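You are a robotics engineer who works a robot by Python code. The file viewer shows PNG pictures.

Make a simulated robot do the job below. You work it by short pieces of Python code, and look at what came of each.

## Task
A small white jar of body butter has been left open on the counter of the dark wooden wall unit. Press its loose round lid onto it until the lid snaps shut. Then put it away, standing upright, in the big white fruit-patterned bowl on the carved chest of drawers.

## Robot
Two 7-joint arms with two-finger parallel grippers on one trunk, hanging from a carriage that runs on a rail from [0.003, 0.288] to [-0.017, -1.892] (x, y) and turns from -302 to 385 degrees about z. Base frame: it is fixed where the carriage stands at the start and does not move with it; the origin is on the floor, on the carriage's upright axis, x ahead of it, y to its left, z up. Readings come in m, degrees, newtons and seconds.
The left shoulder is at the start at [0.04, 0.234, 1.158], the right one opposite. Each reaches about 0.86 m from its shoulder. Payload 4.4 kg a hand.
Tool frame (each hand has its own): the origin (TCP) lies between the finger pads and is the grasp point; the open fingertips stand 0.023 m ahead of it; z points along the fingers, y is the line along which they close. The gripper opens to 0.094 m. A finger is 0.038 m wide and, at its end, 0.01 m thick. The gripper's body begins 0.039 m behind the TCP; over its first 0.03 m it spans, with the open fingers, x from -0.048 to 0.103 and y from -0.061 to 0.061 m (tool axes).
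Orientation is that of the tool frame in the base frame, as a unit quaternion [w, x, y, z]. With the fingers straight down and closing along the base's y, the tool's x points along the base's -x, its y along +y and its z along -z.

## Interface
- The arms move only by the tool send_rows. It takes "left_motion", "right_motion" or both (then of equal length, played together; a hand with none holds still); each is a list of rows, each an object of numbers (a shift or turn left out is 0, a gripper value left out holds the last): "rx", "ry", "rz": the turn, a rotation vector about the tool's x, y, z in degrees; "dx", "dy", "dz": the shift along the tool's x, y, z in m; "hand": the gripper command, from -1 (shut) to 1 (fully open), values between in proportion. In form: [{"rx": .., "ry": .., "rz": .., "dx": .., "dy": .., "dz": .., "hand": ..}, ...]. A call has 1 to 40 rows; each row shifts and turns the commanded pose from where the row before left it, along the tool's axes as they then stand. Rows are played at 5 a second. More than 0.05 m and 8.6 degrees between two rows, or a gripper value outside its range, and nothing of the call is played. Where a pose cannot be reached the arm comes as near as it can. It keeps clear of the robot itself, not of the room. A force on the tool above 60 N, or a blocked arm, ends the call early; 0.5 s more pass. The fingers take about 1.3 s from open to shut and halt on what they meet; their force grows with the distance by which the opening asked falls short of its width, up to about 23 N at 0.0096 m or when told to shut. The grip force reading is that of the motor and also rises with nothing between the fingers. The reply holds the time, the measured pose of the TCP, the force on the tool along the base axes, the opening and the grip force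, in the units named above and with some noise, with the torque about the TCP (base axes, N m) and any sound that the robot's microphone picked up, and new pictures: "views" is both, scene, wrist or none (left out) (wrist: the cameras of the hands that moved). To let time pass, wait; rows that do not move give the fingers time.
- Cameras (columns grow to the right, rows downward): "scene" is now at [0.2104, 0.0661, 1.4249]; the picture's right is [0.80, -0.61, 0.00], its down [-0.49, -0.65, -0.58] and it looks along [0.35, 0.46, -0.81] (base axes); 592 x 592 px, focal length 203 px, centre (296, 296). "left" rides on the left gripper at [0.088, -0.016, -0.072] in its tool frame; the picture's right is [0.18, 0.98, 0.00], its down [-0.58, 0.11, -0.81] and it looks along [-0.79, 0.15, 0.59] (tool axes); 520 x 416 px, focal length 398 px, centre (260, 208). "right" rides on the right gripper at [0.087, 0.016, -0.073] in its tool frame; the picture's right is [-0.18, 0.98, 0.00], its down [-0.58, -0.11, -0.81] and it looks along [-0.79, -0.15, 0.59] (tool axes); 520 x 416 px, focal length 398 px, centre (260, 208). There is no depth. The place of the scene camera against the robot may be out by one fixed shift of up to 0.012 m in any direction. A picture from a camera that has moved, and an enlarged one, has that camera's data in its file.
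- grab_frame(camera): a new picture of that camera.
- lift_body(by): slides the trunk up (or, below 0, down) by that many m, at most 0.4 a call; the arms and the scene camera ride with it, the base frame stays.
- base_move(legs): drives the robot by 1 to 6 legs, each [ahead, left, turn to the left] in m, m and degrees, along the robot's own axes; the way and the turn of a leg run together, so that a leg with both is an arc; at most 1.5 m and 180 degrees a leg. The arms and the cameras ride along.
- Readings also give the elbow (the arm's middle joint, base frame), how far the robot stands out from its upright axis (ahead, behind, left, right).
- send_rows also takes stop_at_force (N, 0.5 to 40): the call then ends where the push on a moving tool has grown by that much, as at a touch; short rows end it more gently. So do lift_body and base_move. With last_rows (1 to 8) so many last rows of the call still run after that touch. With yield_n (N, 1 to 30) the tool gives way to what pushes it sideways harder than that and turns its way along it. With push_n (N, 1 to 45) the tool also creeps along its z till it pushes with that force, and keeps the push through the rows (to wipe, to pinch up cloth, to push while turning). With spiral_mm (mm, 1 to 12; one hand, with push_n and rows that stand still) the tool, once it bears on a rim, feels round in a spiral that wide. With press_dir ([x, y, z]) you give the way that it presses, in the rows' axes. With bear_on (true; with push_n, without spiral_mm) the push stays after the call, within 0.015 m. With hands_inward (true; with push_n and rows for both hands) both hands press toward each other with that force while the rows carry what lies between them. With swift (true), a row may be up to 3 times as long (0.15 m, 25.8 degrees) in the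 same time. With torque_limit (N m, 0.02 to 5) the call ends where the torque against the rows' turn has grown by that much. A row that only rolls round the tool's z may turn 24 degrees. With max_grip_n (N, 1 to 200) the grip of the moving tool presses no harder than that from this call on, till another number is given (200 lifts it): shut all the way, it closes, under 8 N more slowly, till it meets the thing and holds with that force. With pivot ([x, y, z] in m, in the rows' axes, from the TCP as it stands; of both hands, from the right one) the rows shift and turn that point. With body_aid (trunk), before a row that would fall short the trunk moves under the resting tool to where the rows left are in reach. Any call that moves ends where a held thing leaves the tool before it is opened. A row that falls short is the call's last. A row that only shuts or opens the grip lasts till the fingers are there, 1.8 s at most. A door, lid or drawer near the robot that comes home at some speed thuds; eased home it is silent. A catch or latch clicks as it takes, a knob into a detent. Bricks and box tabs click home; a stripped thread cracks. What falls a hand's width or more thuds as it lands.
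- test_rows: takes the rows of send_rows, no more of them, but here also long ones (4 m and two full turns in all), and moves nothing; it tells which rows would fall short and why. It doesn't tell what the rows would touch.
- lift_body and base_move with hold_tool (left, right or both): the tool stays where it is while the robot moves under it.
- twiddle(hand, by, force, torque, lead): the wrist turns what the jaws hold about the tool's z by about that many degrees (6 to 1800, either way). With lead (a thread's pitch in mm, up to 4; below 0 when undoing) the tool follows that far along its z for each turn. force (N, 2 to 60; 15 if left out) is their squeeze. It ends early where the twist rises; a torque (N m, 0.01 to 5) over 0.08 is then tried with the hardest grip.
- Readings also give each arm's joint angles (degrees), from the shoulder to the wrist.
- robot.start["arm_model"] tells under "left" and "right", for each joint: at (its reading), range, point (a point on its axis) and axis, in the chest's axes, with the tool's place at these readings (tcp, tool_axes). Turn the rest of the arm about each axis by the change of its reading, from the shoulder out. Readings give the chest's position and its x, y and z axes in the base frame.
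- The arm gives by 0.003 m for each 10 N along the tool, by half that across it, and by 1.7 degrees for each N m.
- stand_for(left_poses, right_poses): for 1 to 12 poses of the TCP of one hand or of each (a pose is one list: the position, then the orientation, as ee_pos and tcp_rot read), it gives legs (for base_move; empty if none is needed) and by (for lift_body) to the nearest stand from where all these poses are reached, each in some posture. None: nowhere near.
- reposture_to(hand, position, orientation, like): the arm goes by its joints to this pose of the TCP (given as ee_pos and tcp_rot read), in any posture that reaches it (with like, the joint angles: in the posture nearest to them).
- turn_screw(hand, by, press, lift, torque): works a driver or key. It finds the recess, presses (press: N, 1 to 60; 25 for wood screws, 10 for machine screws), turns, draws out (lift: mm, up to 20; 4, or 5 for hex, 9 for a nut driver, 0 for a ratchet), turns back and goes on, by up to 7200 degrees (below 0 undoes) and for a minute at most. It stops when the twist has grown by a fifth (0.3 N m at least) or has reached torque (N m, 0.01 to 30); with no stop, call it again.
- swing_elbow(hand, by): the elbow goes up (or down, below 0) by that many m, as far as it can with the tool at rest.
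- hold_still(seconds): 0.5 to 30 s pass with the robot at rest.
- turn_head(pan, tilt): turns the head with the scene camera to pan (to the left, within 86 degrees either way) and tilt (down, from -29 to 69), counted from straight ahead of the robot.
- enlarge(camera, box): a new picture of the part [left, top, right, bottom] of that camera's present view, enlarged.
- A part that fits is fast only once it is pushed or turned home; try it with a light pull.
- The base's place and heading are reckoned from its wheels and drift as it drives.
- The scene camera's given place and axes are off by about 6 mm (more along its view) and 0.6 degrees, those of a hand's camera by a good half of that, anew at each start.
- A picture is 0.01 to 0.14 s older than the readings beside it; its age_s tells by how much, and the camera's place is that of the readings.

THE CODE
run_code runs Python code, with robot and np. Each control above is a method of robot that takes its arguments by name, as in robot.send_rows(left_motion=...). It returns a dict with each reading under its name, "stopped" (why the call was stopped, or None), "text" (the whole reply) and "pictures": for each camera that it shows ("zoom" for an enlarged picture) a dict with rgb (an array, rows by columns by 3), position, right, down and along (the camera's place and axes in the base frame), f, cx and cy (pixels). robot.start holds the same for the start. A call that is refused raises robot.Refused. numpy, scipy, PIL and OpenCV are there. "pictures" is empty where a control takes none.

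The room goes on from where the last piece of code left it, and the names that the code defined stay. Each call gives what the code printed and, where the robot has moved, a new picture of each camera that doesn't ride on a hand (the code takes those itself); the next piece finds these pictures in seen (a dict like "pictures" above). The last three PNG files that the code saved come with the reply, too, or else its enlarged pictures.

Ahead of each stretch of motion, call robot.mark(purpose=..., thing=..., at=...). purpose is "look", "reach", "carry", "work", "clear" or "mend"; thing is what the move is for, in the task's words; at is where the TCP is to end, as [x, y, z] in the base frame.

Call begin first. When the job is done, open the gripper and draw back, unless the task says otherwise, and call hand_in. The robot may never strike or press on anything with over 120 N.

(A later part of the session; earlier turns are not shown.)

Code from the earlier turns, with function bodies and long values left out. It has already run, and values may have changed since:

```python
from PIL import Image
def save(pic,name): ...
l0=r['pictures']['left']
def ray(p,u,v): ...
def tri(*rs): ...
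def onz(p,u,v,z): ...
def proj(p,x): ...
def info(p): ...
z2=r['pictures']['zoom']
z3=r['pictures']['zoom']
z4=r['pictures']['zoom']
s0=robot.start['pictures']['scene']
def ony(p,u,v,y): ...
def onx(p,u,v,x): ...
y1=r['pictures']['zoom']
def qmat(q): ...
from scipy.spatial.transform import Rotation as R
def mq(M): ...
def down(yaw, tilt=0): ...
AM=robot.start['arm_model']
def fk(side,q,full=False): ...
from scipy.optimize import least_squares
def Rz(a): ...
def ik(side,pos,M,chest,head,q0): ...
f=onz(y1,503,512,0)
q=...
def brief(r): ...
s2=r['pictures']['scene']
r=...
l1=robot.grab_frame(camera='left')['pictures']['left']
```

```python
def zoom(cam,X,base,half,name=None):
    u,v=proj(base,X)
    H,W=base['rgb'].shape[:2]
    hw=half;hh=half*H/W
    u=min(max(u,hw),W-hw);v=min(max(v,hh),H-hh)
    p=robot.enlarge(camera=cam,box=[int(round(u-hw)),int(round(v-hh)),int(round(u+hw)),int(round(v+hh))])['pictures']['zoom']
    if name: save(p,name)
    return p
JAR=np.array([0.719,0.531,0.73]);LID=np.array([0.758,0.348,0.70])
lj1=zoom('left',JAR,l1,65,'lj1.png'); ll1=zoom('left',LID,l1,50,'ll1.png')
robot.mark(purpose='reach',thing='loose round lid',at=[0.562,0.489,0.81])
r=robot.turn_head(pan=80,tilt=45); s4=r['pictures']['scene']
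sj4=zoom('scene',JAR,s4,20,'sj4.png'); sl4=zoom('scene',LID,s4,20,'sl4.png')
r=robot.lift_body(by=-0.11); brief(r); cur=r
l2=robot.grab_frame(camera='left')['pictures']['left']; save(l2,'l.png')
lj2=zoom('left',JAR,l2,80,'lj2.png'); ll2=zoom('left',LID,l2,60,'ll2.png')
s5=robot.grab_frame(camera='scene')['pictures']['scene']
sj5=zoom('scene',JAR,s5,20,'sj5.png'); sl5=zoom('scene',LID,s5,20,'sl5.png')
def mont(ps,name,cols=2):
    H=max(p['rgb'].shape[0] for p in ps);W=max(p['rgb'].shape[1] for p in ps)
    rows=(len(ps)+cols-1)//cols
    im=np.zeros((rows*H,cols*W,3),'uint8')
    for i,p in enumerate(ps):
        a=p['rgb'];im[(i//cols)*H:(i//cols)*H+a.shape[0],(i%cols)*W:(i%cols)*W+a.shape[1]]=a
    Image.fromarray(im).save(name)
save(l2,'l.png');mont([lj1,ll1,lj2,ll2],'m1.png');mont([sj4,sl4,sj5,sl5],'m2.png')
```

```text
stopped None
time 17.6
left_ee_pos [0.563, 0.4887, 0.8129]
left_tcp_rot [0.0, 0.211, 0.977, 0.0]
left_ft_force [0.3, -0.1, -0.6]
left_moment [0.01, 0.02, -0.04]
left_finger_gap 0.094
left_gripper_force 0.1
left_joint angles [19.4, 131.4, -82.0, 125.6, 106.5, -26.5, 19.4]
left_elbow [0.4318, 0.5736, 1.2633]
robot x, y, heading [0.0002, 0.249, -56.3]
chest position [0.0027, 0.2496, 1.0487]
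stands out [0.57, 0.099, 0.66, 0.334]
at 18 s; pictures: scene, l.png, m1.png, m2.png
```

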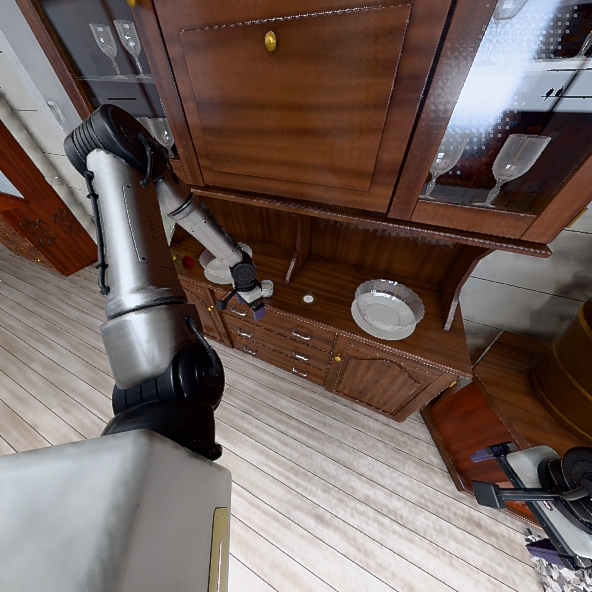

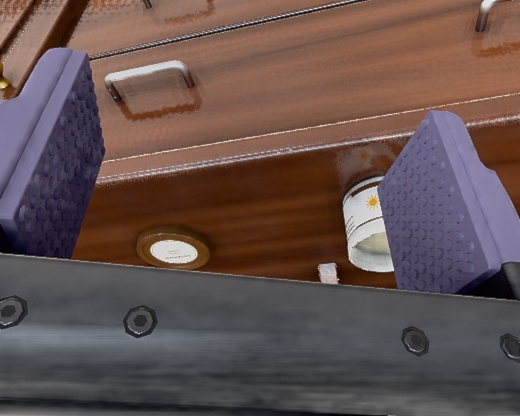

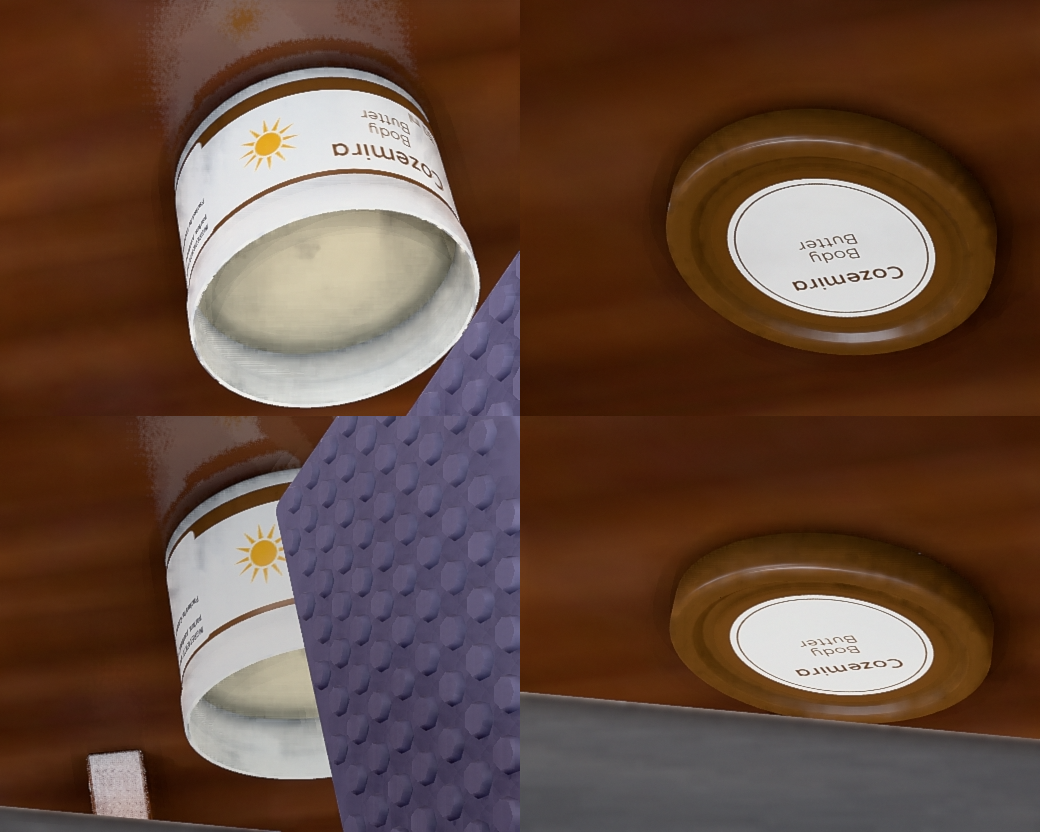

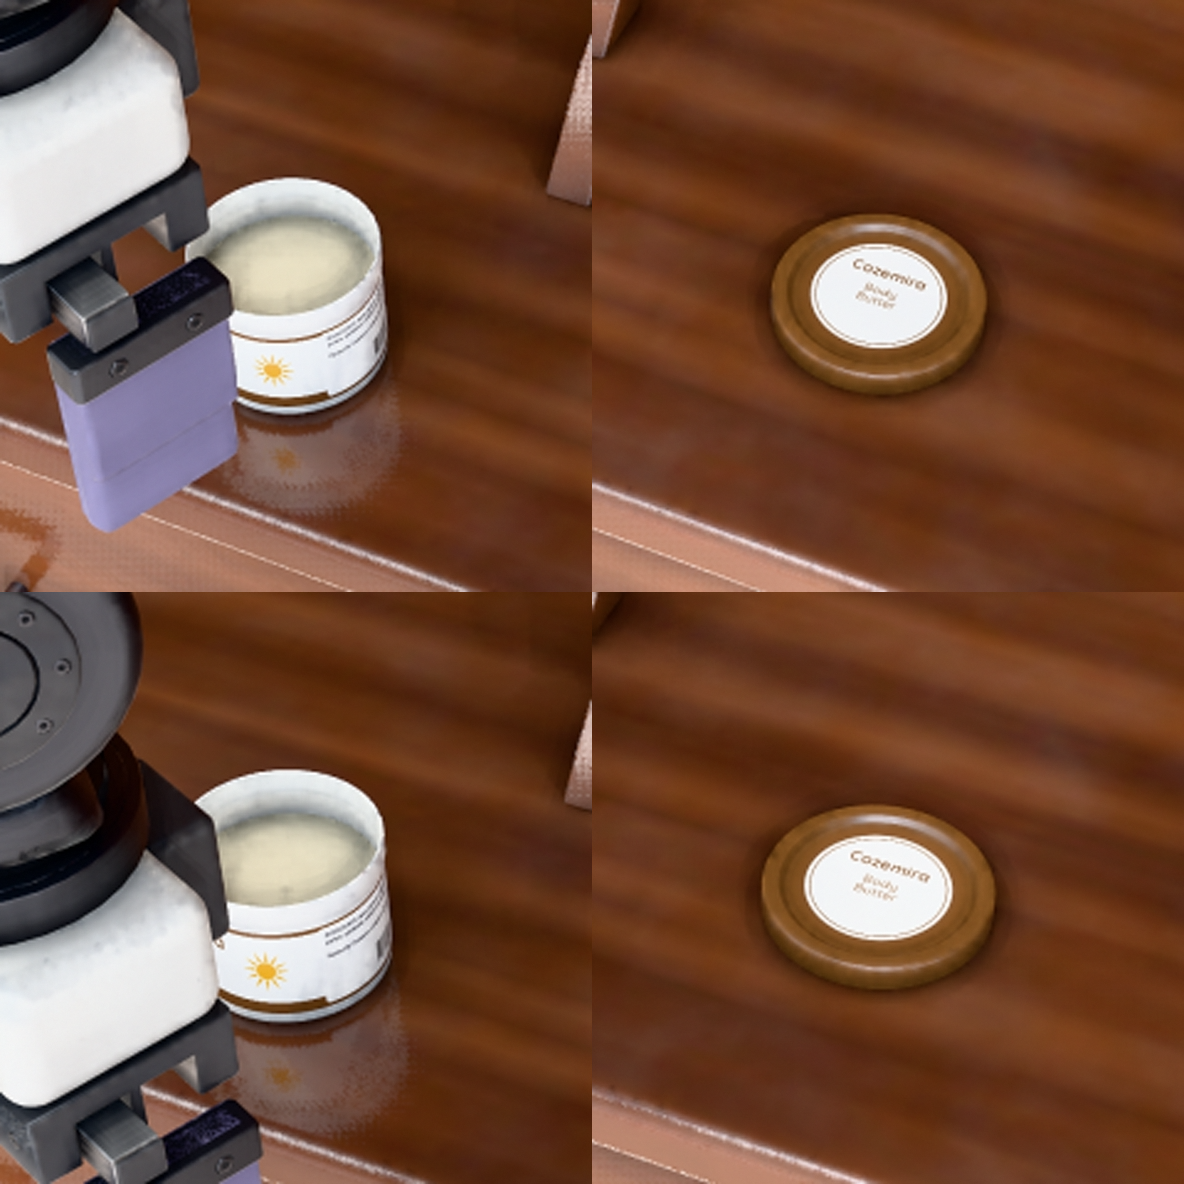

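```python
import cv2
def label_pts(p,X):
    a=p['rgb'].astype('uint8');m=(a[...,2]>130).astype('uint8')
    m=cv2.morphologyEx(m,cv2.MORPH_CLOSE,np.ones((5,5),'uint8'))
    cs,_=cv2.findContours(m,cv2.RETR_EXTERNAL,cv2.CHAIN_APPROX_NONE)
    u=proj(p,X)
    cs=[c for c in cs if cv2.contourArea(c)>1500]
    c=min(cs,key=lambda c:np.linalg.norm(c[:,0].mean(0)-u))
    return c[::6,0].astype(float)+0.5
def cfit(p,pts,z):
    P=np.array([onz(p,u,v,z)[:2] for u,v in pts])
    s=least_squares(lambda x:np.linalg.norm(P-x[:2],axis=1)-x[2],np.r_[P.mean(0),0.03],loss='soft_l1',f_scale=0.0005)
    return s.x.round(4),round(float(np.std(s.fun)),5)
z2_=z2
labs={n:(p,label_pts(p,LID)) for n,p in dict(z4=z4,ll1=ll1,ll2=ll2,z2=z2,sl4=sl4,sl5=sl5).items()}
for z in [0.700,0.704,0.708]:
    print(z)
    for n,(p,pts) in labs.items(): print('  ',n,cfit(p,pts,z))
sun={'z3':(z3,244,146),'lj1':(lj1,268.5,144),'lj2':(lj2,263,137),'z2':(z2,125,185),'sj4':(sj4,273,371),'sj5':(sj5,266,379.5)}
print('sun left',tri(*[ray(*sun[k]) for k in ['z3','lj1','lj2']]))
print('sun left now',tri(*[ray(*sun[k]) for k in ['lj1','lj2']]))
print('sun scene',tri(*[ray(*sun[k]) for k in ['z2','sj4','sj5']]))
print('sun all',tri(*[ray(*sun[k]) for k in sun]))
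rim={'z3':(z3,[(140,284),(152,315),(200,337),(255,344),(310,336),(355,312),(372,285),(255,228),(200,235),(310,236)]),
'lj1':(lj1,[(188,330),(198,362),(240,396),(305,407),(370,398),(430,368),(468,325),(480,285),(465,240),(430,216),(370,208),(300,220),(240,250),(205,285)]),
'lj2':(lj2,[(184,305),(197,337),(240,357),(290,362),(325,360),(290,232),(240,247),(205,272)]),
'sj4':(sj4,[(290,178),(240,187),(210,208),(340,188),(372,215),(383,250),(365,287),(320,310),(270,315),(240,311)])}
for z in [0.745,0.75,0.755]:
    print(z)
    for n,(p,pts) in rim.items(): print('  ',n,cfit(p,pts,z))
# cabinet lip
print('lip end',tri(ray(s5,551,252),ray(s4,*proj(s4,onx(s5,551,252,0.757)))))
print('lip x vs z from s5/s0')
for x in [0.72,0.74,0.76,0.78]: print(x,onx(s5,300,206,x).round(3),onx(s5,300,213,x).round(3),onx(s0,400,224,x).round(3))
save(robot.enlarge(camera='scene',box=[240,150,400,310])['pictures']['zoom'],'z1.png')
```

```text
0.7
   z4 (array([0.7676, 0.349 , 0.0214]), 0.00016)
   ll1 (array([0.7723, 0.3539, 0.0216]), 0.0001)
   ll2 (array([0.7705, 0.3549, 0.0213]), 0.00017)
   z2 (array([0.756 , 0.3456, 0.0215]), 0.00016)
   sl4 (array([0.7586, 0.3523, 0.0215]), 0.00014)
   sl5 (array([0.7576, 0.3518, 0.0214]), 0.00016)
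0.704
   z4 (array([0.7616, 0.3501, 0.0211]), 0.00016)
   ll1 (array([0.7683, 0.3561, 0.0213]), 0.0001)
   ll2 (array([0.7641, 0.3583, 0.0208]), 0.00017)
   z2 (array([0.7529, 0.344 , 0.0213]), 0.00015)
   sl4 (array([0.7555, 0.3512, 0.0213]), 0.00014)
   sl5 (array([0.7539, 0.3506, 0.0213]), 0.00015)
0.708
   z4 (array([0.7555, 0.3512, 0.0208]), 0.00016)
   ll1 (array([0.7643, 0.3582, 0.021 ]), 0.0001)
   ll2 (array([0.7577, 0.3616, 0.0204]), 0.00017)
   z2 (array([0.7499, 0.3425, 0.0212]), 0.00015)
   sl4 (array([0.7523, 0.3502, 0.0212]), 0.00014)
   sl5 (array([0.7502, 0.3493, 0.0211]), 0.00015)
sun left (array([0.72375551, 0.53470469, 0.70621996]), [0.0018962106672477694, 0.0015666211652526616, 0.0015322347737338703])
sun left now (array([0.71662388, 0.53487624, 0.71301966]), [0.0003554339522627648, 0.0003554339522627044])
sun scene (array([0.70938389, 0.5388277 , 0.69842396]), [0.0034771807959577184, 0.0013947733653111316, 0.002133728526320652])
sun all (array([0.69921096, 0.529702  , 0.72033866]), [0.0036791888844231184, 0.00950633712340025, 0.005325387620381997, 0.008524359665553446, 0.0037898665228494922, 0.004666525700123224])
0.745
   z3 (array([0.7334, 0.5367, 0.0304]), 0.00053)
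   lj1 (array([0.7401, 0.5436, 0.0308]), 0.00043)
   lj2 (array([0.7346, 0.5419, 0.0301]), 0.00026)
   sj4 (array([0.7245, 0.5385, 0.0305]), 0.00074)
0.75
   z3 (array([0.7252, 0.5346, 0.0298]), 0.00052)
   lj1 (array([0.7348, 0.543 , 0.0302]), 0.00042)
   lj2 (array([0.7254, 0.5408, 0.029 ]), 0.00025)
   sj4 (array([0.7206, 0.5358, 0.0303]), 0.00074)
0.755
   z3 (array([0.717 , 0.5325, 0.0292]), 0.00051)
   lj1 (array([0.7295, 0.5423, 0.0296]), 0.00041)
   lj2 (array([0.7162, 0.5396, 0.0279]), 0.00024)
   sj4 (array([0.7166, 0.533 , 0.0301]), 0.00073)
lip end (array([ 0.75701568, -0.20527047,  1.08163324]), [1.7139249789913512e-05, 1.713924978996399e-05])
lip x vs z from s5/s0
0.72 [0.72  0.381 1.103] [0.72  0.381 1.083] [0.72  0.274 1.095]
0.74 [0.74  0.39  1.094] [0.74  0.389 1.074] [0.74  0.282 1.082]
0.76 [0.76  0.398 1.086] [0.76  0.398 1.064] [0.76  0.29  1.069]
0.78 [0.78  0.406 1.077] [0.78  0.406 1.055] [0.78  0.299 1.056]
at 18 s; pictures: z1.png
```

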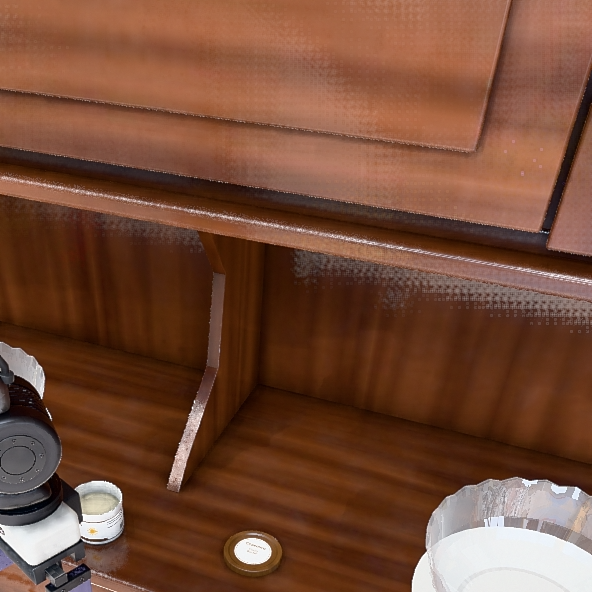

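```python
def pose(r,side='left'): return np.array(r[side+'_ee_pos']),qmat(r[side+'_tcp_rot'])
def mkrows(p0,M0,poses,hand=None):
    rows=[];p=p0.copy();M=M0.copy()
    for i,(pp,MM) in enumerate(poses):
        d=M.T@(pp-p);w=R.from_matrix(M.T@MM).as_rotvec(degrees=True)
        row=dict(dx=float(d[0]),dy=float(d[1]),dz=float(d[2]),rx=float(w[0]),ry=float(w[1]),rz=float(w[2]))
        if hand is not None:
            h=hand[i] if hasattr(hand,'__len__') else hand
            if h is not None: row['hand']=float(h)
        rows.append(row);p=pp;M=MM
    return rows
def path(p0,M0,ctrl,M1,n):
    # Bezier curve through control points with an eased speed profile
    C=np.array([p0]+[np.array(c,float) for c in ctrl]);w=R.from_matrix(M0.T@M1).as_rotvec()
    def bez(t):
        P=C.copy()
        while len(P)>1:P=P[:-1]*(1-t)+P[1:]*t
        return P[0]
    T=np.linspace(0,1,200);B=np.array([bez(t) for t in T]);L=np.r_[0,np.cumsum(np.linalg.norm(np.diff(B,axis=0),axis=1))]
    out=[]
    for i in range(1,n+1):
        u=i/n;s=0.35*u+0.65*(3*u*u-2*u**3)
        t=np.interp(s*L[-1],L,T) if L[-1]>1e-6 else s
        out.append((bez(t),M0@R.from_rotvec(w*s).as_matrix()))
    return out
YAW=-24.35
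MD=down(YAW)
p0,M0=pose(cur)
rows=mkrows(p0,M0,path(p0,M0,[[0.715,0.378,0.768]],MD,8))
full=mkrows(p0,M0,[(np.array(x),MD) for x in [[0.715,0.378,0.768],[0.762,0.355,0.72],[0.762,0.355,0.80],[0.725,0.54,0.80],[0.725,0.54,0.73]]])
t=robot.test_rows(left_motion=full);print(t['text'])
robot.mark(purpose='reach',thing='loose round lid',at=[0.762,0.355,0.72])
cur=robot.send_rows(left_motion=rows,views='wrist');brief(cur)
l3=robot.grab_frame(camera='left')['pictures']['left']; save(l3,'l.png')
ll3=zoom('left',[0.762,0.355,0.705],l3,100,'ll3.png')
```

```text
every row is in reach
stopped None
time 19.5
left_ee_pos [0.7137, 0.3762, 0.7683]
left_tcp_rot [-0.001, 0.21, 0.978, 0.001]
left_ft_force [0.0, -0.3, 0.3]
left_moment [0.01, 0.0, 0.01]
left_finger_gap 0.094
left_gripper_force 0.0
left_joint angles [12.7, 106.5, -52.7, 97.5, 104.8, -50.2, 24.5]
left_elbow [0.525, 0.548, 1.1311]
robot x, y, heading [0.0001, 0.249, -56.3]
chest position [0.0025, 0.2496, 1.0487]
stands out [0.57, 0.094, 0.725, 0.334]
at 20 s; pictures: scene, l.png, ll3.png
```

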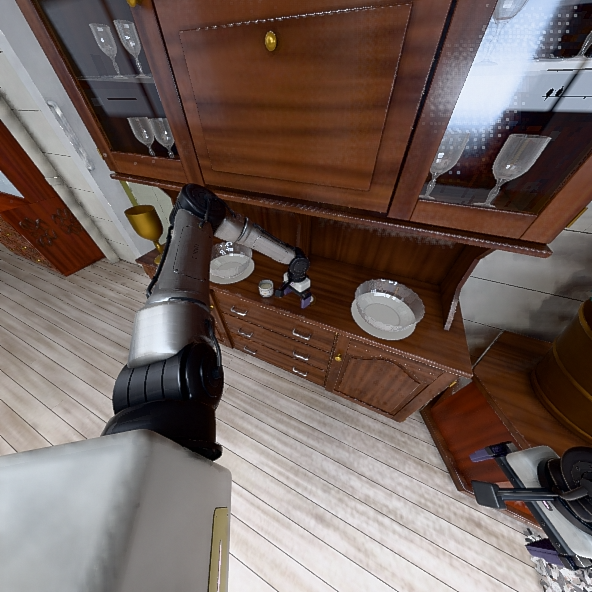

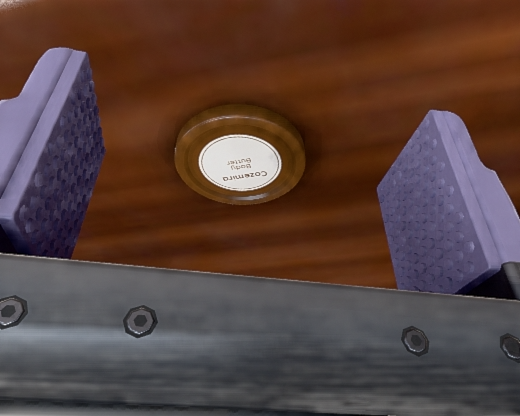

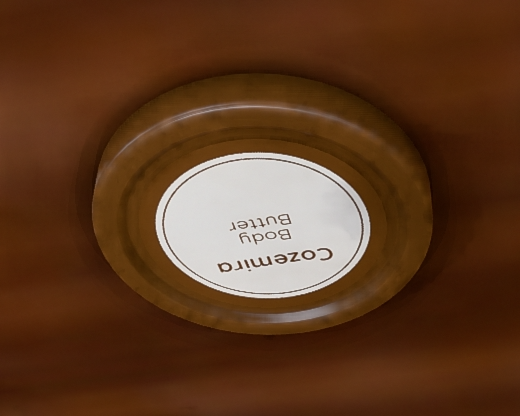

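```python
pT,MT=pose(cur)
for sx in [1,-1]:
    for sy in [1,-1]:
        print(sx,sy,proj(l3,pT+MT@np.array([0.019*sx,0.047*sy,0.023])).round(1))
fa=robot.enlarge(camera='left',box=[0,30,180,174])['pictures']['zoom']
fb=robot.enlarge(camera='left',box=[340,85,520,229])['pictures']['zoom']
def draw(p,Xs,col=(0,255,0),closed=False):
    q=dict(p);a=np.ascontiguousarray(p['rgb'].astype('uint8')).copy()
    U=np.array([proj(p,X) for X in Xs])
    cv2.polylines(a,[np.round((U-0.5)*16).astype('int32')],closed,col,1,cv2.LINE_AA,4)
    q['rgb']=a;return q
def fing(sy,g=0.047): return [pT+MT@np.array([x,sy*g,z]) for x,z in [(0.019,-0.01),(0.019,0.023),(-0.019,0.023),(-0.019,-0.01)]]
mont([draw(fa,fing(-1)),draw(fb,fing(1))],'m1.png')
labs['ll3']=(ll3,label_pts(ll3,[0.762,0.355,0.705]))
for z in [0.700,0.704,0.708]: print(z,cfit(*labs['ll3'],z))
def camT(p):
    # tool axes from the camera's axes
    return np.array([p['right'],p['down'],p['along']]).T
C_in_T=qmat(robot.start['left_tcp_rot']).T@camT(l0)
def adj(p,w,t,dp=np.zeros(3),dw=np.zeros(3)):
    C=camT(p);T=C@C_in_T.T
    C2=R.from_rotvec(dw).as_matrix()@C@R.from_rotvec(w).as_matrix()
    q=dict(p);q['right'],q['down'],q['along']=C2.T;q['position']=p['position']+T@t+dp
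    return q
def onzs(p,pts,z):
    pts=np.array(pts,float);d=p['along']+np.outer((pts[:,0]-p['cx'])/p['f'],p['right'])+np.outer((pts[:,1]-p['cy'])/p['f'],p['down'])
    return p['position']+d*((z-p['position'][2])/d[:,2])[:,None]
views={'0':dict(lab='z4',rim='z3',sun='z3'),'1':dict(lab='ll1',rim='lj1',sun='lj1'),'2':dict(lab='ll2',rim='lj2',sun='lj2'),'3':dict(lab='ll3')}
def BA(views):
    keys=list(views)
    def f(x):
        w=x[0:3];t=x[3:6];L=x[6:10];J=x[10:14];S=x[14:17];res=[w/np.radians(0.35),t/0.0025]
        for i,k in enumerate(keys):
            dp=x[17+6*i:20+6*i];dw=x[20+6*i:23+6*i]
            res+= [dp/(0.003 if k=='0' else 0.0005),dw/np.radians([0.07,0.07,0.3 if k=='0' else 0.07])]
            v=views[k]
            if 'lab' in v:
                p,pts=labs[v['lab']];P=onzs(adj(p,w,t,dp,dw),pts,L[2]);res.append((np.linalg.norm(P[:,:2]-L[:2],axis=1)-L[3])/0.00015*np.sqrt(12/len(pts)))
            if 'rim' in v:
                p,pts=rim[v['rim']];P=onzs(adj(p,w,t,dp,dw),pts,J[2]);res.append((np.linalg.norm(P[:,:2]-J[:2],axis=1)-J[3])/0.0005)
            if 'sun' in v:
                p,u,vv=sun[v['sun']];res.append((proj(adj(p,w,t,dp,dw),S)-[u,vv])/1.0)
        return np.concatenate(res)
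    x0=np.r_[np.zeros(6),0.765,0.355,0.704,0.021,0.73,0.54,0.745,0.03,0.71,0.53,0.715,np.zeros(6*len(keys))]
    s=least_squares(f,x0,x_scale=0.001);x=s.x;sd=np.sqrt(np.diag(np.linalg.inv(s.jac.T@s.jac)))
    print('cost',s.cost,'w',np.degrees(x[:3]).round(2),np.degrees(sd[:3]).round(2),'t',x[3:6].round(4))
    print('lid',x[6:10].round(4),sd[6:10].round(4),'jar',x[10:14].round(4),sd[10:14].round(4),'sun',x[14:17].round(4))
    print(x[17:].reshape(-1,6).round(4))
    return x
xb=BA(views)
```

```text
1 1 [419.2 109.5]
1 -1 [97.1 58.9]
-1 1 [369.3 187.3]
-1 -1 [112.9 155.5]
0.7 (array([0.7738, 0.3521, 0.0213]), 0.0001)
0.704 (array([0.7696, 0.3534, 0.0207]), 9e-05)
0.708 (array([0.7655, 0.3548, 0.0201]), 9e-05)
cost 24.688024161731366 w [-0.41 -0.12 -0.22] [0.09 0.16 0.15] t [-0.0002  0.0003 -0.    ]
lid [0.7796 0.35   0.6974 0.022 ] [0.0026 0.0025 0.0027 0.0001] jar [0.7503 0.5434 0.7383 0.0319] [0.0027 0.0025 0.0027 0.0002] sun [0.7202 0.5341 0.7121]
[[-0.0008  0.001  -0.0003 -0.0002 -0.0007  0.0046]
 [ 0.0001 -0.     -0.0003  0.0002  0.0001  0.0001]
 [-0.0002  0.0001 -0.      0.0001  0.0007 -0.0003]
 [ 0.0002 -0.0001  0.0003 -0.0002 -0.0005 -0.    ]]
at 20 s; pictures: m1.png
```

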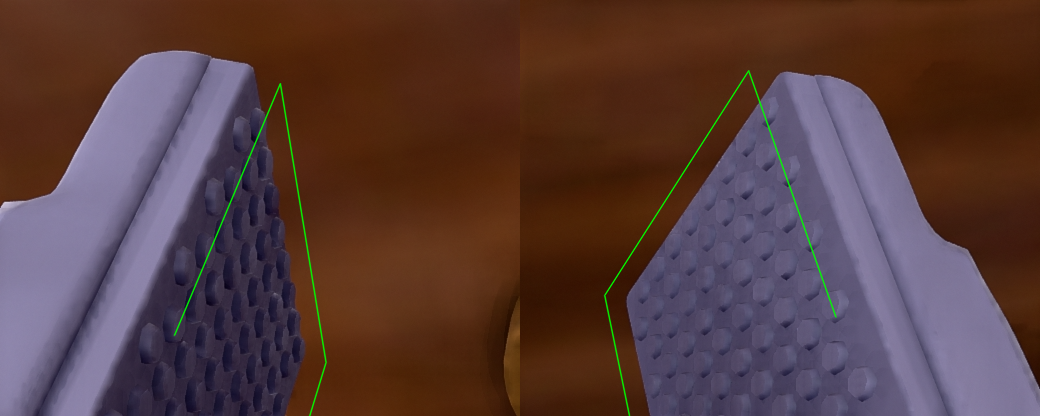

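```python
w=xb[:3]
def intool(p,u,v,z,w=w,t=np.zeros(3),pT=pT,MT=MT):
    o,d=ray(adj(p,w,t),u,v);o=MT.T@(o-pT);d=MT.T@d
    return o+d*(z-o[2])/d[2]
print(MT.T@(l3['position']-pT))
for z in [0.021,0.023,0.025]:
    print(z,[intool(p,u,v,z).round(4).tolist() for p,u,v in [(fa,252,65),(fa,303,350),(fb,261,71),(fb,106,297)]])
# lid geometry from the close view
pa=adj(ll3,w,np.zeros(3))
outer_top=[(92,205),(105,258),(150,303),(210,328),(270,335),(340,325),(400,290),(430,240)]
outer_bot=[(105,145),(140,108),(200,80),(270,72),(340,85),(395,120),(425,165)]
for z in [0.697,0.695,0.693]: print('top',z,cfit(pa,outer_top,z))
for z in [0.690,0.688,0.686,0.684]: print('bot',z,cfit(pa,outer_bot,z))
pj=adj(lj1,w,np.zeros(3))
jb=[(180,160),(200,128),(240,97),(290,75),(340,68),(385,78),(420,103)]
for z in [0.690,0.688,0.686,0.684]: print('jar bot',z,cfit(pj,jb,z))
s6=robot.grab_frame(camera='scene')['pictures']['scene']
sj6=zoom('scene',[0.725,0.535,0.72],s6,20,'sj6.png'); sl6=zoom('scene',[0.73,0.37,0.74],s6,30,'sl6.png')
def fing2(sy,pT,MT,g=0.047): return [pT+MT@np.array([x,sy*g,z]) for x,z in [(0.019,-0.01),(0.019,0.023),(-0.019,0.023),(-0.019,-0.01)]]
mont([sj6,draw(draw(sl6,fing2(-1,pT,MT,0.059)),fing2(1,pT,MT,0.049))],'m2.png')
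```

```text
[ 0.08877312 -0.01477192 -0.07291217]
0.021 [[0.0207, -0.049, 0.021], [-0.0169, -0.0493, 0.021], [0.0201, 0.049, 0.021], [-0.018, 0.0488, 0.021]]
0.023 [[0.0193, -0.0498, 0.023], [-0.0191, -0.05, 0.023], [0.0186, 0.0504, 0.023], [-0.0202, 0.0501, 0.023]]
0.025 [[0.0178, -0.0505, 0.025], [-0.0214, -0.0507, 0.025], [0.0172, 0.0517, 0.025], [-0.0225, 0.0515, 0.025]]
top 0.697 (array([0.7801, 0.3494, 0.0349]), 0.00012)
top 0.695 (array([0.7823, 0.3487, 0.0354]), 0.00012)
top 0.693 (array([0.7844, 0.3481, 0.0359]), 0.00012)
bot 0.69 (array([0.7783, 0.3502, 0.0348]), 0.00024)
bot 0.688 (array([0.7803, 0.3496, 0.0353]), 0.00024)
bot 0.686 (array([0.7823, 0.349 , 0.0357]), 0.00025)
bot 0.684 (array([0.7843, 0.3483, 0.0362]), 0.00025)
jar bot 0.69 (array([0.7518, 0.5439, 0.0318]), 0.00025)
jar bot 0.688 (array([0.7537, 0.5441, 0.032 ]), 0.00025)
jar bot 0.686 (array([0.7555, 0.5443, 0.0322]), 0.00025)
jar bot 0.684 (array([0.7573, 0.5446, 0.0324]), 0.00026)
at 20 s; pictures: sj6.png, sl6.png, m2.png
```

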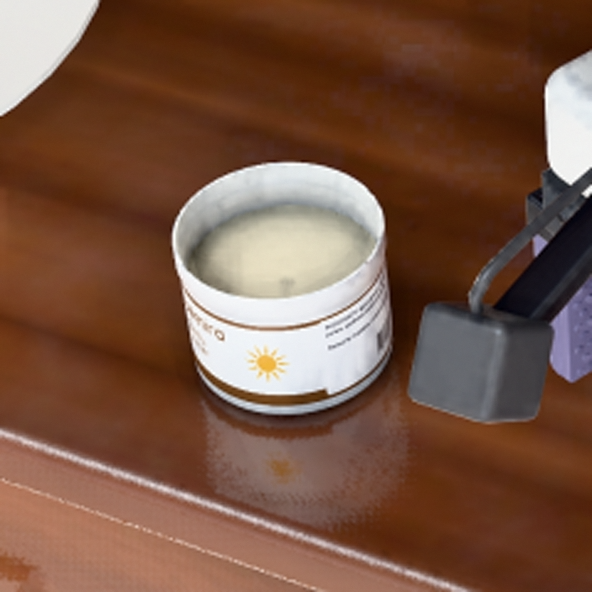

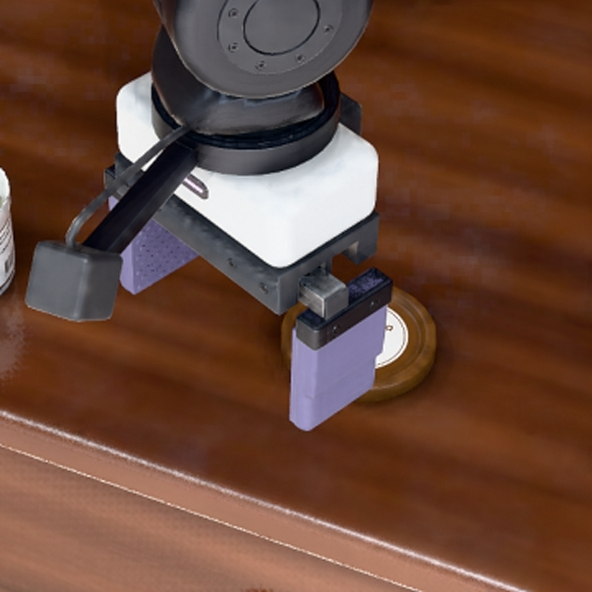

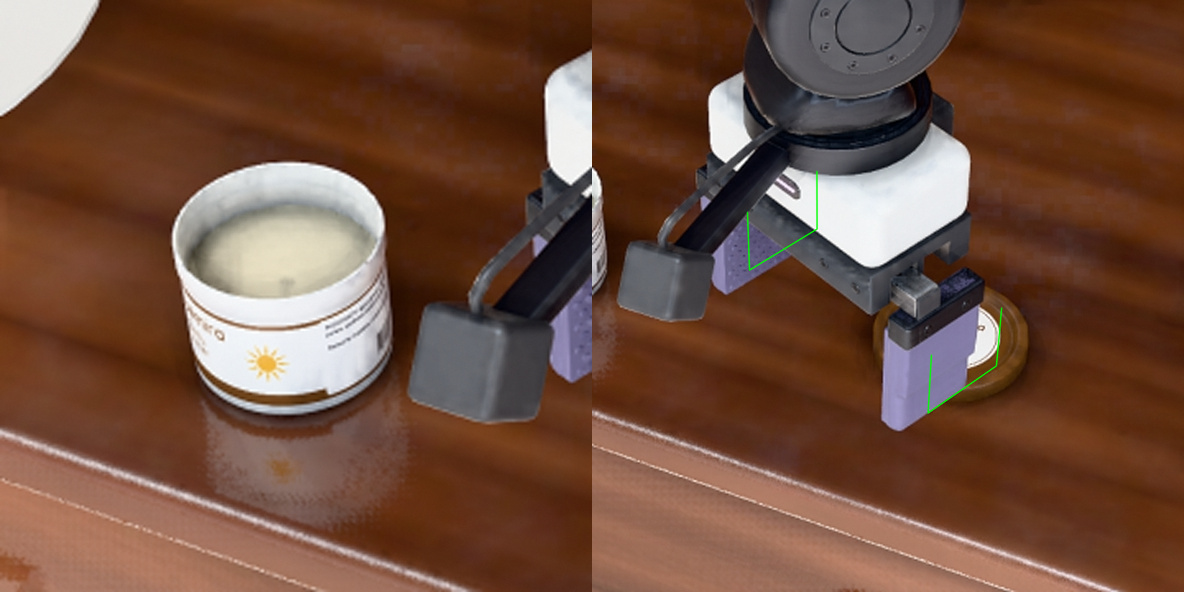

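```python
print(proj(sl5,[0.7796,0.35,0.6974]),labs['sl5'][1].mean(0))
p0,M0=pose(cur)
tgt=np.array([0.7796,0.350,0.724])
rows=mkrows(p0,M0,path(p0,M0,[[0.7796,0.35,0.762],tgt],MD,6))
robot.mark(purpose='reach',thing='loose round lid',at=[0.7796,0.350,0.7135])
cur=robot.send_rows(left_motion=rows);brief(cur)
l4=robot.grab_frame(camera='left')['pictures']['left']; save(l4,'l.png')
ll4=zoom('left',[0.7796,0.35,0.697],l4,150,'ll4.png')
labs['ll4']=(ll4,label_pts(ll4,[0.7796,0.35,0.697]));views['4']=dict(lab='ll4')
xb=BA(views)
```

```text
[318.72858163 254.3990627 ] [286.45081967 295.35245902]
stopped None
time 21.2
left_ee_pos [0.7794, 0.3516, 0.7223]
left_tcp_rot [-0.001, 0.21, 0.978, 0.001]
left_ft_force [-0.4, 0.8, 0.5]
left_moment [0.02, -0.03, 0.02]
left_finger_gap 0.094
left_gripper_force 0.0
left_joint angles [13.8, 89.3, -41.1, 78.1, 95.4, -63.2, 19.1]
left_elbow [0.5461, 0.5302, 1.0289]
robot x, y, heading [0.0002, 0.249, -56.3]
chest position [0.0024, 0.2497, 1.0487]
stands out [0.57, 0.094, 0.766, 0.334]
cost 26.638763300084364 w [-0.37 -0.04 -0.26] [0.08 0.12 0.13] t [-0.0002  0.0003 -0.    ]
lid [0.7801 0.3504 0.6968 0.0221] [0.0025 0.0024 0.0026 0.0001] jar [0.7504 0.5441 0.7378 0.0319] [0.0026 0.0024 0.0026 0.0002] sun [0.7203 0.5346 0.7117]
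[[-0.0008  0.0009 -0.0003 -0.0002 -0.0007  0.0043]
 [ 0.0001 -0.     -0.0003  0.0002  0.0001  0.0001]
 [-0.0003  0.0001 -0.0001  0.0001  0.0008 -0.0003]
 [ 0.0003  0.      0.0002  0.     -0.0004  0.0001]
 [-0.0001 -0.0002  0.0003 -0.0001 -0.0001 -0.0001]]
at 21 s; pictures: scene, l.png, ll4.png
```

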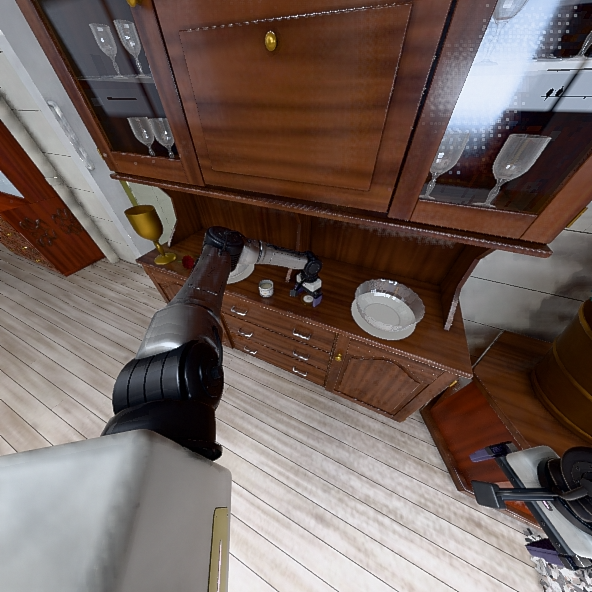

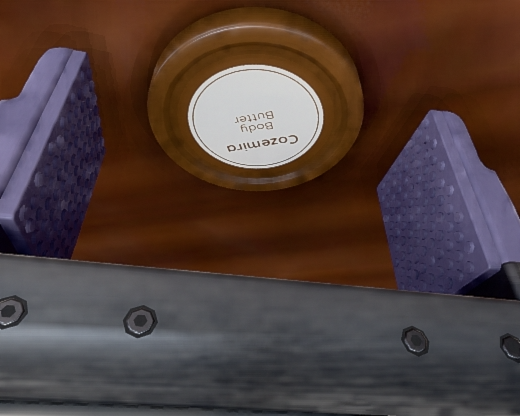

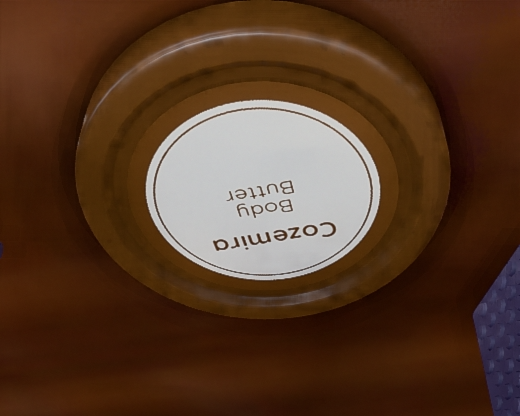

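```python
p0,M0=pose(cur)
tgt=np.array([0.7801,0.3504,0.7130])
rows=mkrows(p0,M0,[((p0+tgt)/2,MD),(tgt,MD)])
cur=robot.send_rows(left_motion=rows,stop_at_force=4);brief(cur)
if cur['stopped'] is None:
    cur=robot.send_rows(left_motion=[dict(hand=-1)]);print(cur['text'])
l5=robot.grab_frame(camera='left')['pictures']['left']; save(l5,'l.png')
s7=robot.grab_frame(camera='scene')['pictures']['scene']
sl7=zoom('scene',[0.77,0.36,0.70],s7,20,'sl7.png')
```

```text
stopped None
time 22.0
left_ee_pos [0.7805, 0.3499, 0.7131]
left_tcp_rot [-0.001, 0.211, 0.977, 0.0]
left_ft_force [0.4, 0.4, -0.5]
left_moment [-0.04, 0.03, -0.02]
left_finger_gap 0.094
left_gripper_force 0.0
left_joint angles [13.9, 87.8, -41.0, 77.1, 94.3, -63.2, 19.0]
left_elbow [0.5483, 0.5284, 1.02]
robot x, y, heading [0.0002, 0.249, -56.3]
chest position [0.0024, 0.2496, 1.0486]
stands out [0.57, 0.094, 0.765, 0.334]
time: 23.4
left_ee_pos: [0.7807, 0.3503, 0.7133]
left_tcp_rot: [0.001, 0.209, 0.978, -0.003]
left_ft_force: [-0.4, 0.9, 0.0]
left_mean force: [0.04, 0.12, 0.07]
left_moment: [0.0, 0.03, 0.0]
left_finger_gap: 0.0711
left_gripper_force: 23.0
left_joint angles: [13.7, 88.0, -41.1, 77.2, 94.7, -62.6, 18.8]
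left_elbow: [0.5449, 0.5294, 1.0227]
right_ee_pos: [0.3246, -0.1627, 0.8878]
right_tcp_rot: [0.001, 0.471, 0.882, 0.0]
right_ft_force: [-0.1, 0.2, -0.2]
right_mean force: [0.13, -0.02, 0.05]
right_moment: [0.04, 0.01, -0.01]
right_finger_gap: 0.0937
right_gripper_force: 0.1
right_joint angles: [93.7, 10.2, -94.7, 86.7, -86.2, 86.1, -103.8]
right_elbow: [0.006, -0.2446, 1.0695]
left joints allow a turn about the tool's z of: [190.0, -150.0]
trunk travel left (down, up): [-0.265, 0.505]
robot x, y, heading: [0.0002, 0.249, -56.3]
stands out: [0.57, 0.094, 0.759, 0.334]
chest position: [0.0024, 0.2497, 1.0486]
chest axes: [[0.5554, -0.8316, 0.0], [0.8316, 0.5554, 0.0], [0.0, 0.0, 1.0]]
head pan, tilt: [80.1, 45.1]
at 23 s; pictures: scene, l.png, sl7.png
```

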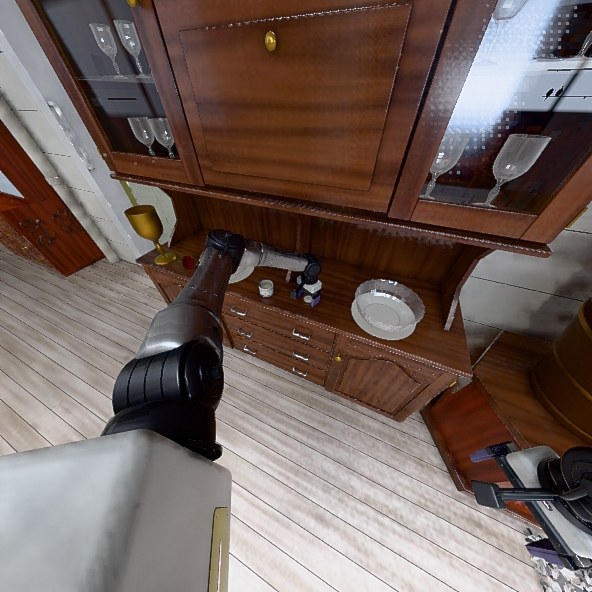

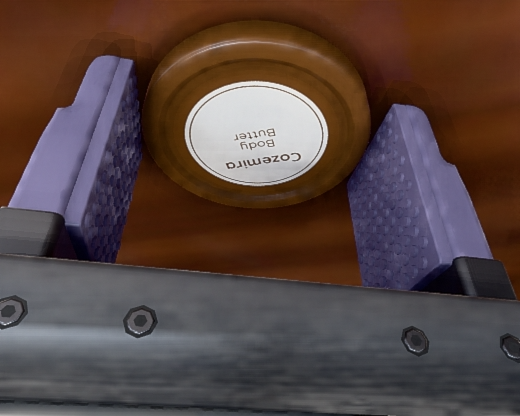

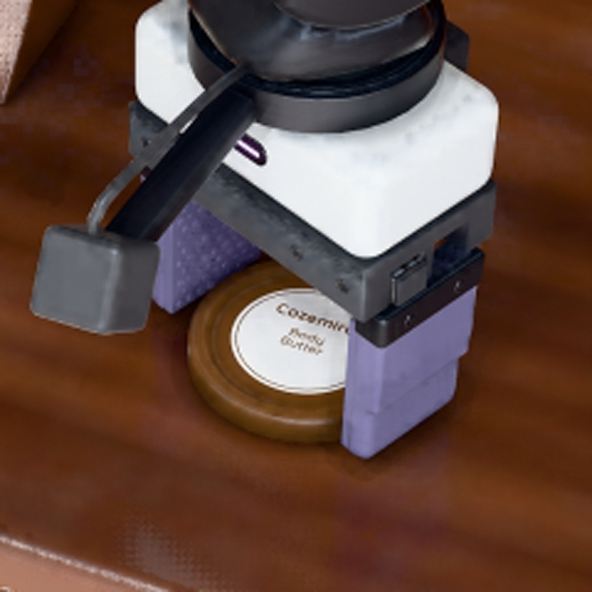

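```python
w=xb[:3]
def lid_in_tool(r,pic,rad=0.0221):
    pT,MT=pose(r)
    X=pT+MT@np.array([0,0,0.016])
    pz=zoom('left',X,pic,150)
    pts=label_pts(pz,X);pa=adj(pz,w,np.zeros(3))
    o=MT.T@(pa['position']-pT)
    D=np.array([MT.T@ray(pa,u,v)[1] for u,v in pts])
    def f(x):
        n=np.array([x[3],x[4],1.]);P=o+D*(((x[:3]-o)@n)/(D@n))[:,None]
        return (np.linalg.norm(P-x[:3],axis=1)-rad)*1000
    s=least_squares(f,[0,0,0.016,0,0],x_scale=0.001)
    print('lid in tool',s.x[:3].round(4),'tilt deg',np.degrees(s.x[3:]).round(2),'rms',s.fun.std().round(3))
    return s.x
c5=lid_in_tool(cur,l5)
p0,M0=pose(cur)
J=np.array([0.7504,0.5441,0.7378])
off=MD@np.array([c5[0],c5[1],0])
tgt=np.array([J[0],J[1],0.774])-off
rows=mkrows(p0,M0,path(p0,M0,[[p0[0],p0[1],0.80],[tgt[0],tgt[1],0.81],tgt],MD,14))
print(robot.test_rows(left_motion=rows)['text'])
robot.mark(purpose='carry',thing='loose round lid',at=[float(tgt[0]),float(tgt[1]),0.76])
cur=robot.send_rows(left_motion=rows);brief(cur)
l6=robot.grab_frame(camera='left')['pictures']['left']; save(l6,'l.png')
c6=lid_in_tool(cur,l6)
s8=robot.grab_frame(camera='scene')['pictures']['scene']
sj8=zoom('scene',[0.73,0.535,0.745],s8,20,'sj8.png')
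lj6=robot.enlarge(camera='left',box=[130,0,390,208])['pictures']['zoom'];save(lj6,'lj6.png')
```

```text
lid in tool [ 0.0008 -0.0015  0.0173] tilt deg [0.22 0.47] rms 0.068
every row is in reach
stopped None
time 26.7
left_ee_pos [0.7545, 0.5458, 0.7753]
left_tcp_rot [-0.001, 0.215, 0.977, 0.0]
left_ft_force [-0.1, 1.1, 0.0]
left_moment [0.01, -0.02, 0.01]
left_finger_gap 0.0711
left_gripper_force 22.9
left_joint angles [22.7, 110.2, -76.9, 78.8, 128.7, -47.2, -12.8]
left_elbow [0.5, 0.572, 1.1441]
robot x, y, heading [0.0001, 0.249, -56.3]
chest position [0.0024, 0.2496, 1.0486]
stands out [0.57, 0.094, 0.848, 0.334]
lid in tool [ 0.0008 -0.0011  0.019 ] tilt deg [0.14 0.66] rms 0.062
at 27 s; pictures: scene, l.png, sj8.png, lj6.png
```

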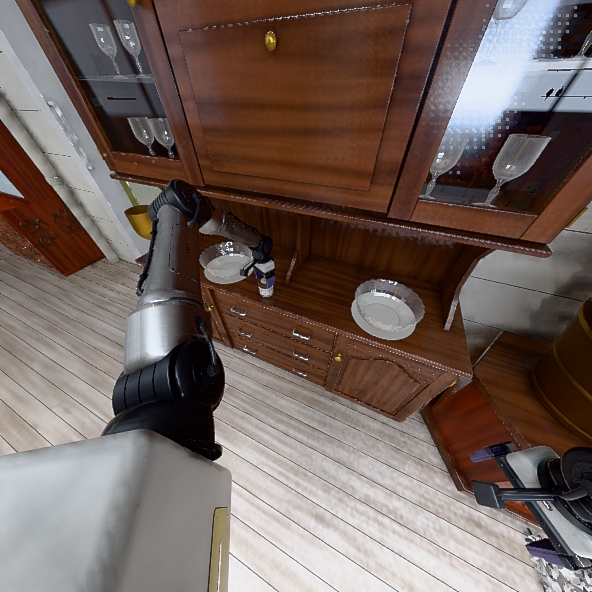

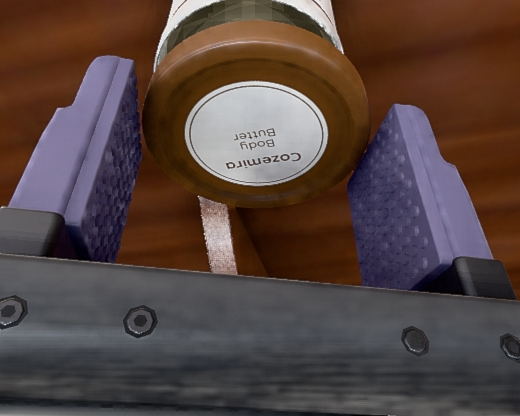

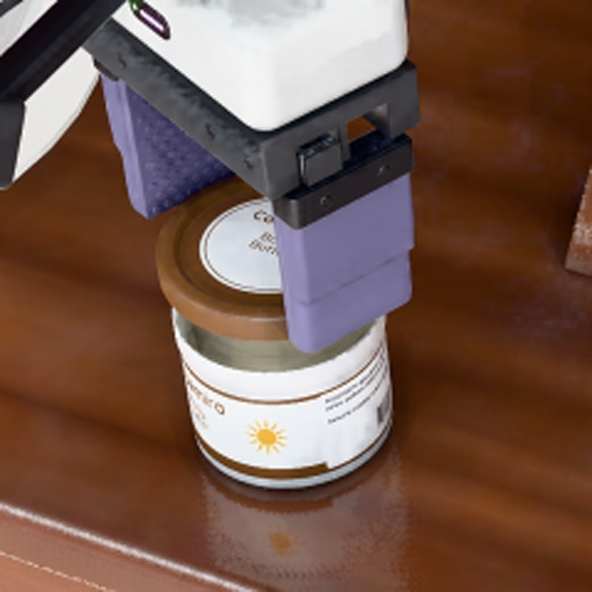

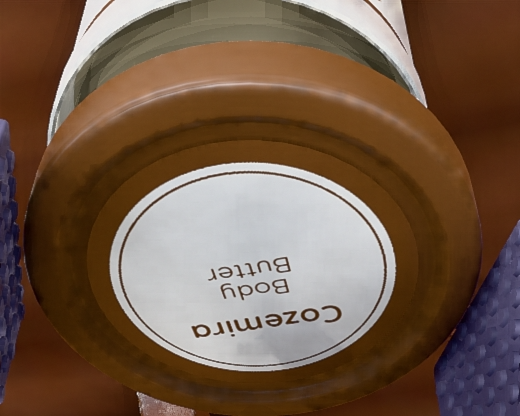

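```python
P_in_T=qmat(robot.start['left_tcp_rot']).T@(l0['position']-np.array(robot.start['left_ee_pos']));print(P_in_T)
def toolof(p):
    T=camT(p)@C_in_T.T;return p['position']-T@P_in_T,T
g=robot.grab_frame(camera='left');print(g.keys());l6=g['pictures']['left']
pT,MT=toolof(l6);print('tool now',pT.round(4),R.from_matrix(MD.T@MT).as_rotvec(degrees=True).round(2))
pa_,Ma_=toolof(fa)
for z in [0.021,0.022,0.023]:
    print(z,[intool(p,u,v,z,w,np.zeros(3),pa_,Ma_).round(4).tolist() for p,u,v in [(fa,252,65),(fa,303,350),(fb,261,71),(fb,106,297)]])
def lid_in_tool(pic,rad=0.0221):
    pT,MT=toolof(pic)
    X=pT+MT@np.array([0,0,0.016])
    pz=zoom('left',X,pic,150)
    pts=label_pts(pz,X);pa=adj(pz,w,np.zeros(3))
    o=MT.T@(pa['position']-pT)
    D=np.array([MT.T@ray(pa,u,v)[1] for u,v in pts])
    def f(x):
        n=np.array([x[3],x[4],1.]);P=o+D*(((x[:3]-o)@n)/(D@n))[:,None]
        return (np.linalg.norm(P-x[:3],axis=1)-rad)*1000
    s=least_squares(f,[0,0,0.016,0,0],x_scale=0.001)
    print('lid in tool',s.x[:3].round(4),'tilt deg',np.degrees(s.x[3:]).round(2),'rms',s.fun.std().round(3))
    return s.x
c6=lid_in_tool(l6);Lw=pT+MT@c6[:3];print('lid world',Lw.round(4))
def circ(c,r,n=120): return [np.array(c)+r*np.array([np.cos(a),np.sin(a),0]) for a in np.linspace(0,2*np.pi,n)]
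za=robot.enlarge(camera='left',box=[140,0,250,88])['pictures']['zoom']
zb=robot.enlarge(camera='left',box=[250,0,360,88])['pictures']['zoom']
A=[adj(p,w,np.zeros(3)) for p in (za,zb)]
mont([za,zb]+[draw(p,circ(J,0.0319)) for p in A],'m1.png')
```

```text
[ 0.0882 -0.0175 -0.0735]
dict_keys(['stopped', 'text', 'taken', 'pictures'])
tool now [0.7551 0.547  0.7731] [-0.14  0.04  0.4 ]
0.021 [[0.0199, -0.0513, 0.021], [-0.0178, -0.0513, 0.021], [0.0195, 0.0473, 0.021], [-0.0188, 0.0472, 0.021]]
0.022 [[0.0192, -0.0517, 0.022], [-0.0189, -0.0517, 0.022], [0.0188, 0.048, 0.022], [-0.0199, 0.0479, 0.022]]
0.023 [[0.0185, -0.052, 0.023], [-0.02, -0.052, 0.023], [0.018, 0.0487, 0.023], [-0.021, 0.0486, 0.023]]
lid in tool [ 0.0008 -0.0025  0.0168] tilt deg [0.19 0.38] rms 0.06
lid world [0.7534 0.5452 0.7563]
at 27 s; pictures: m1.png
```

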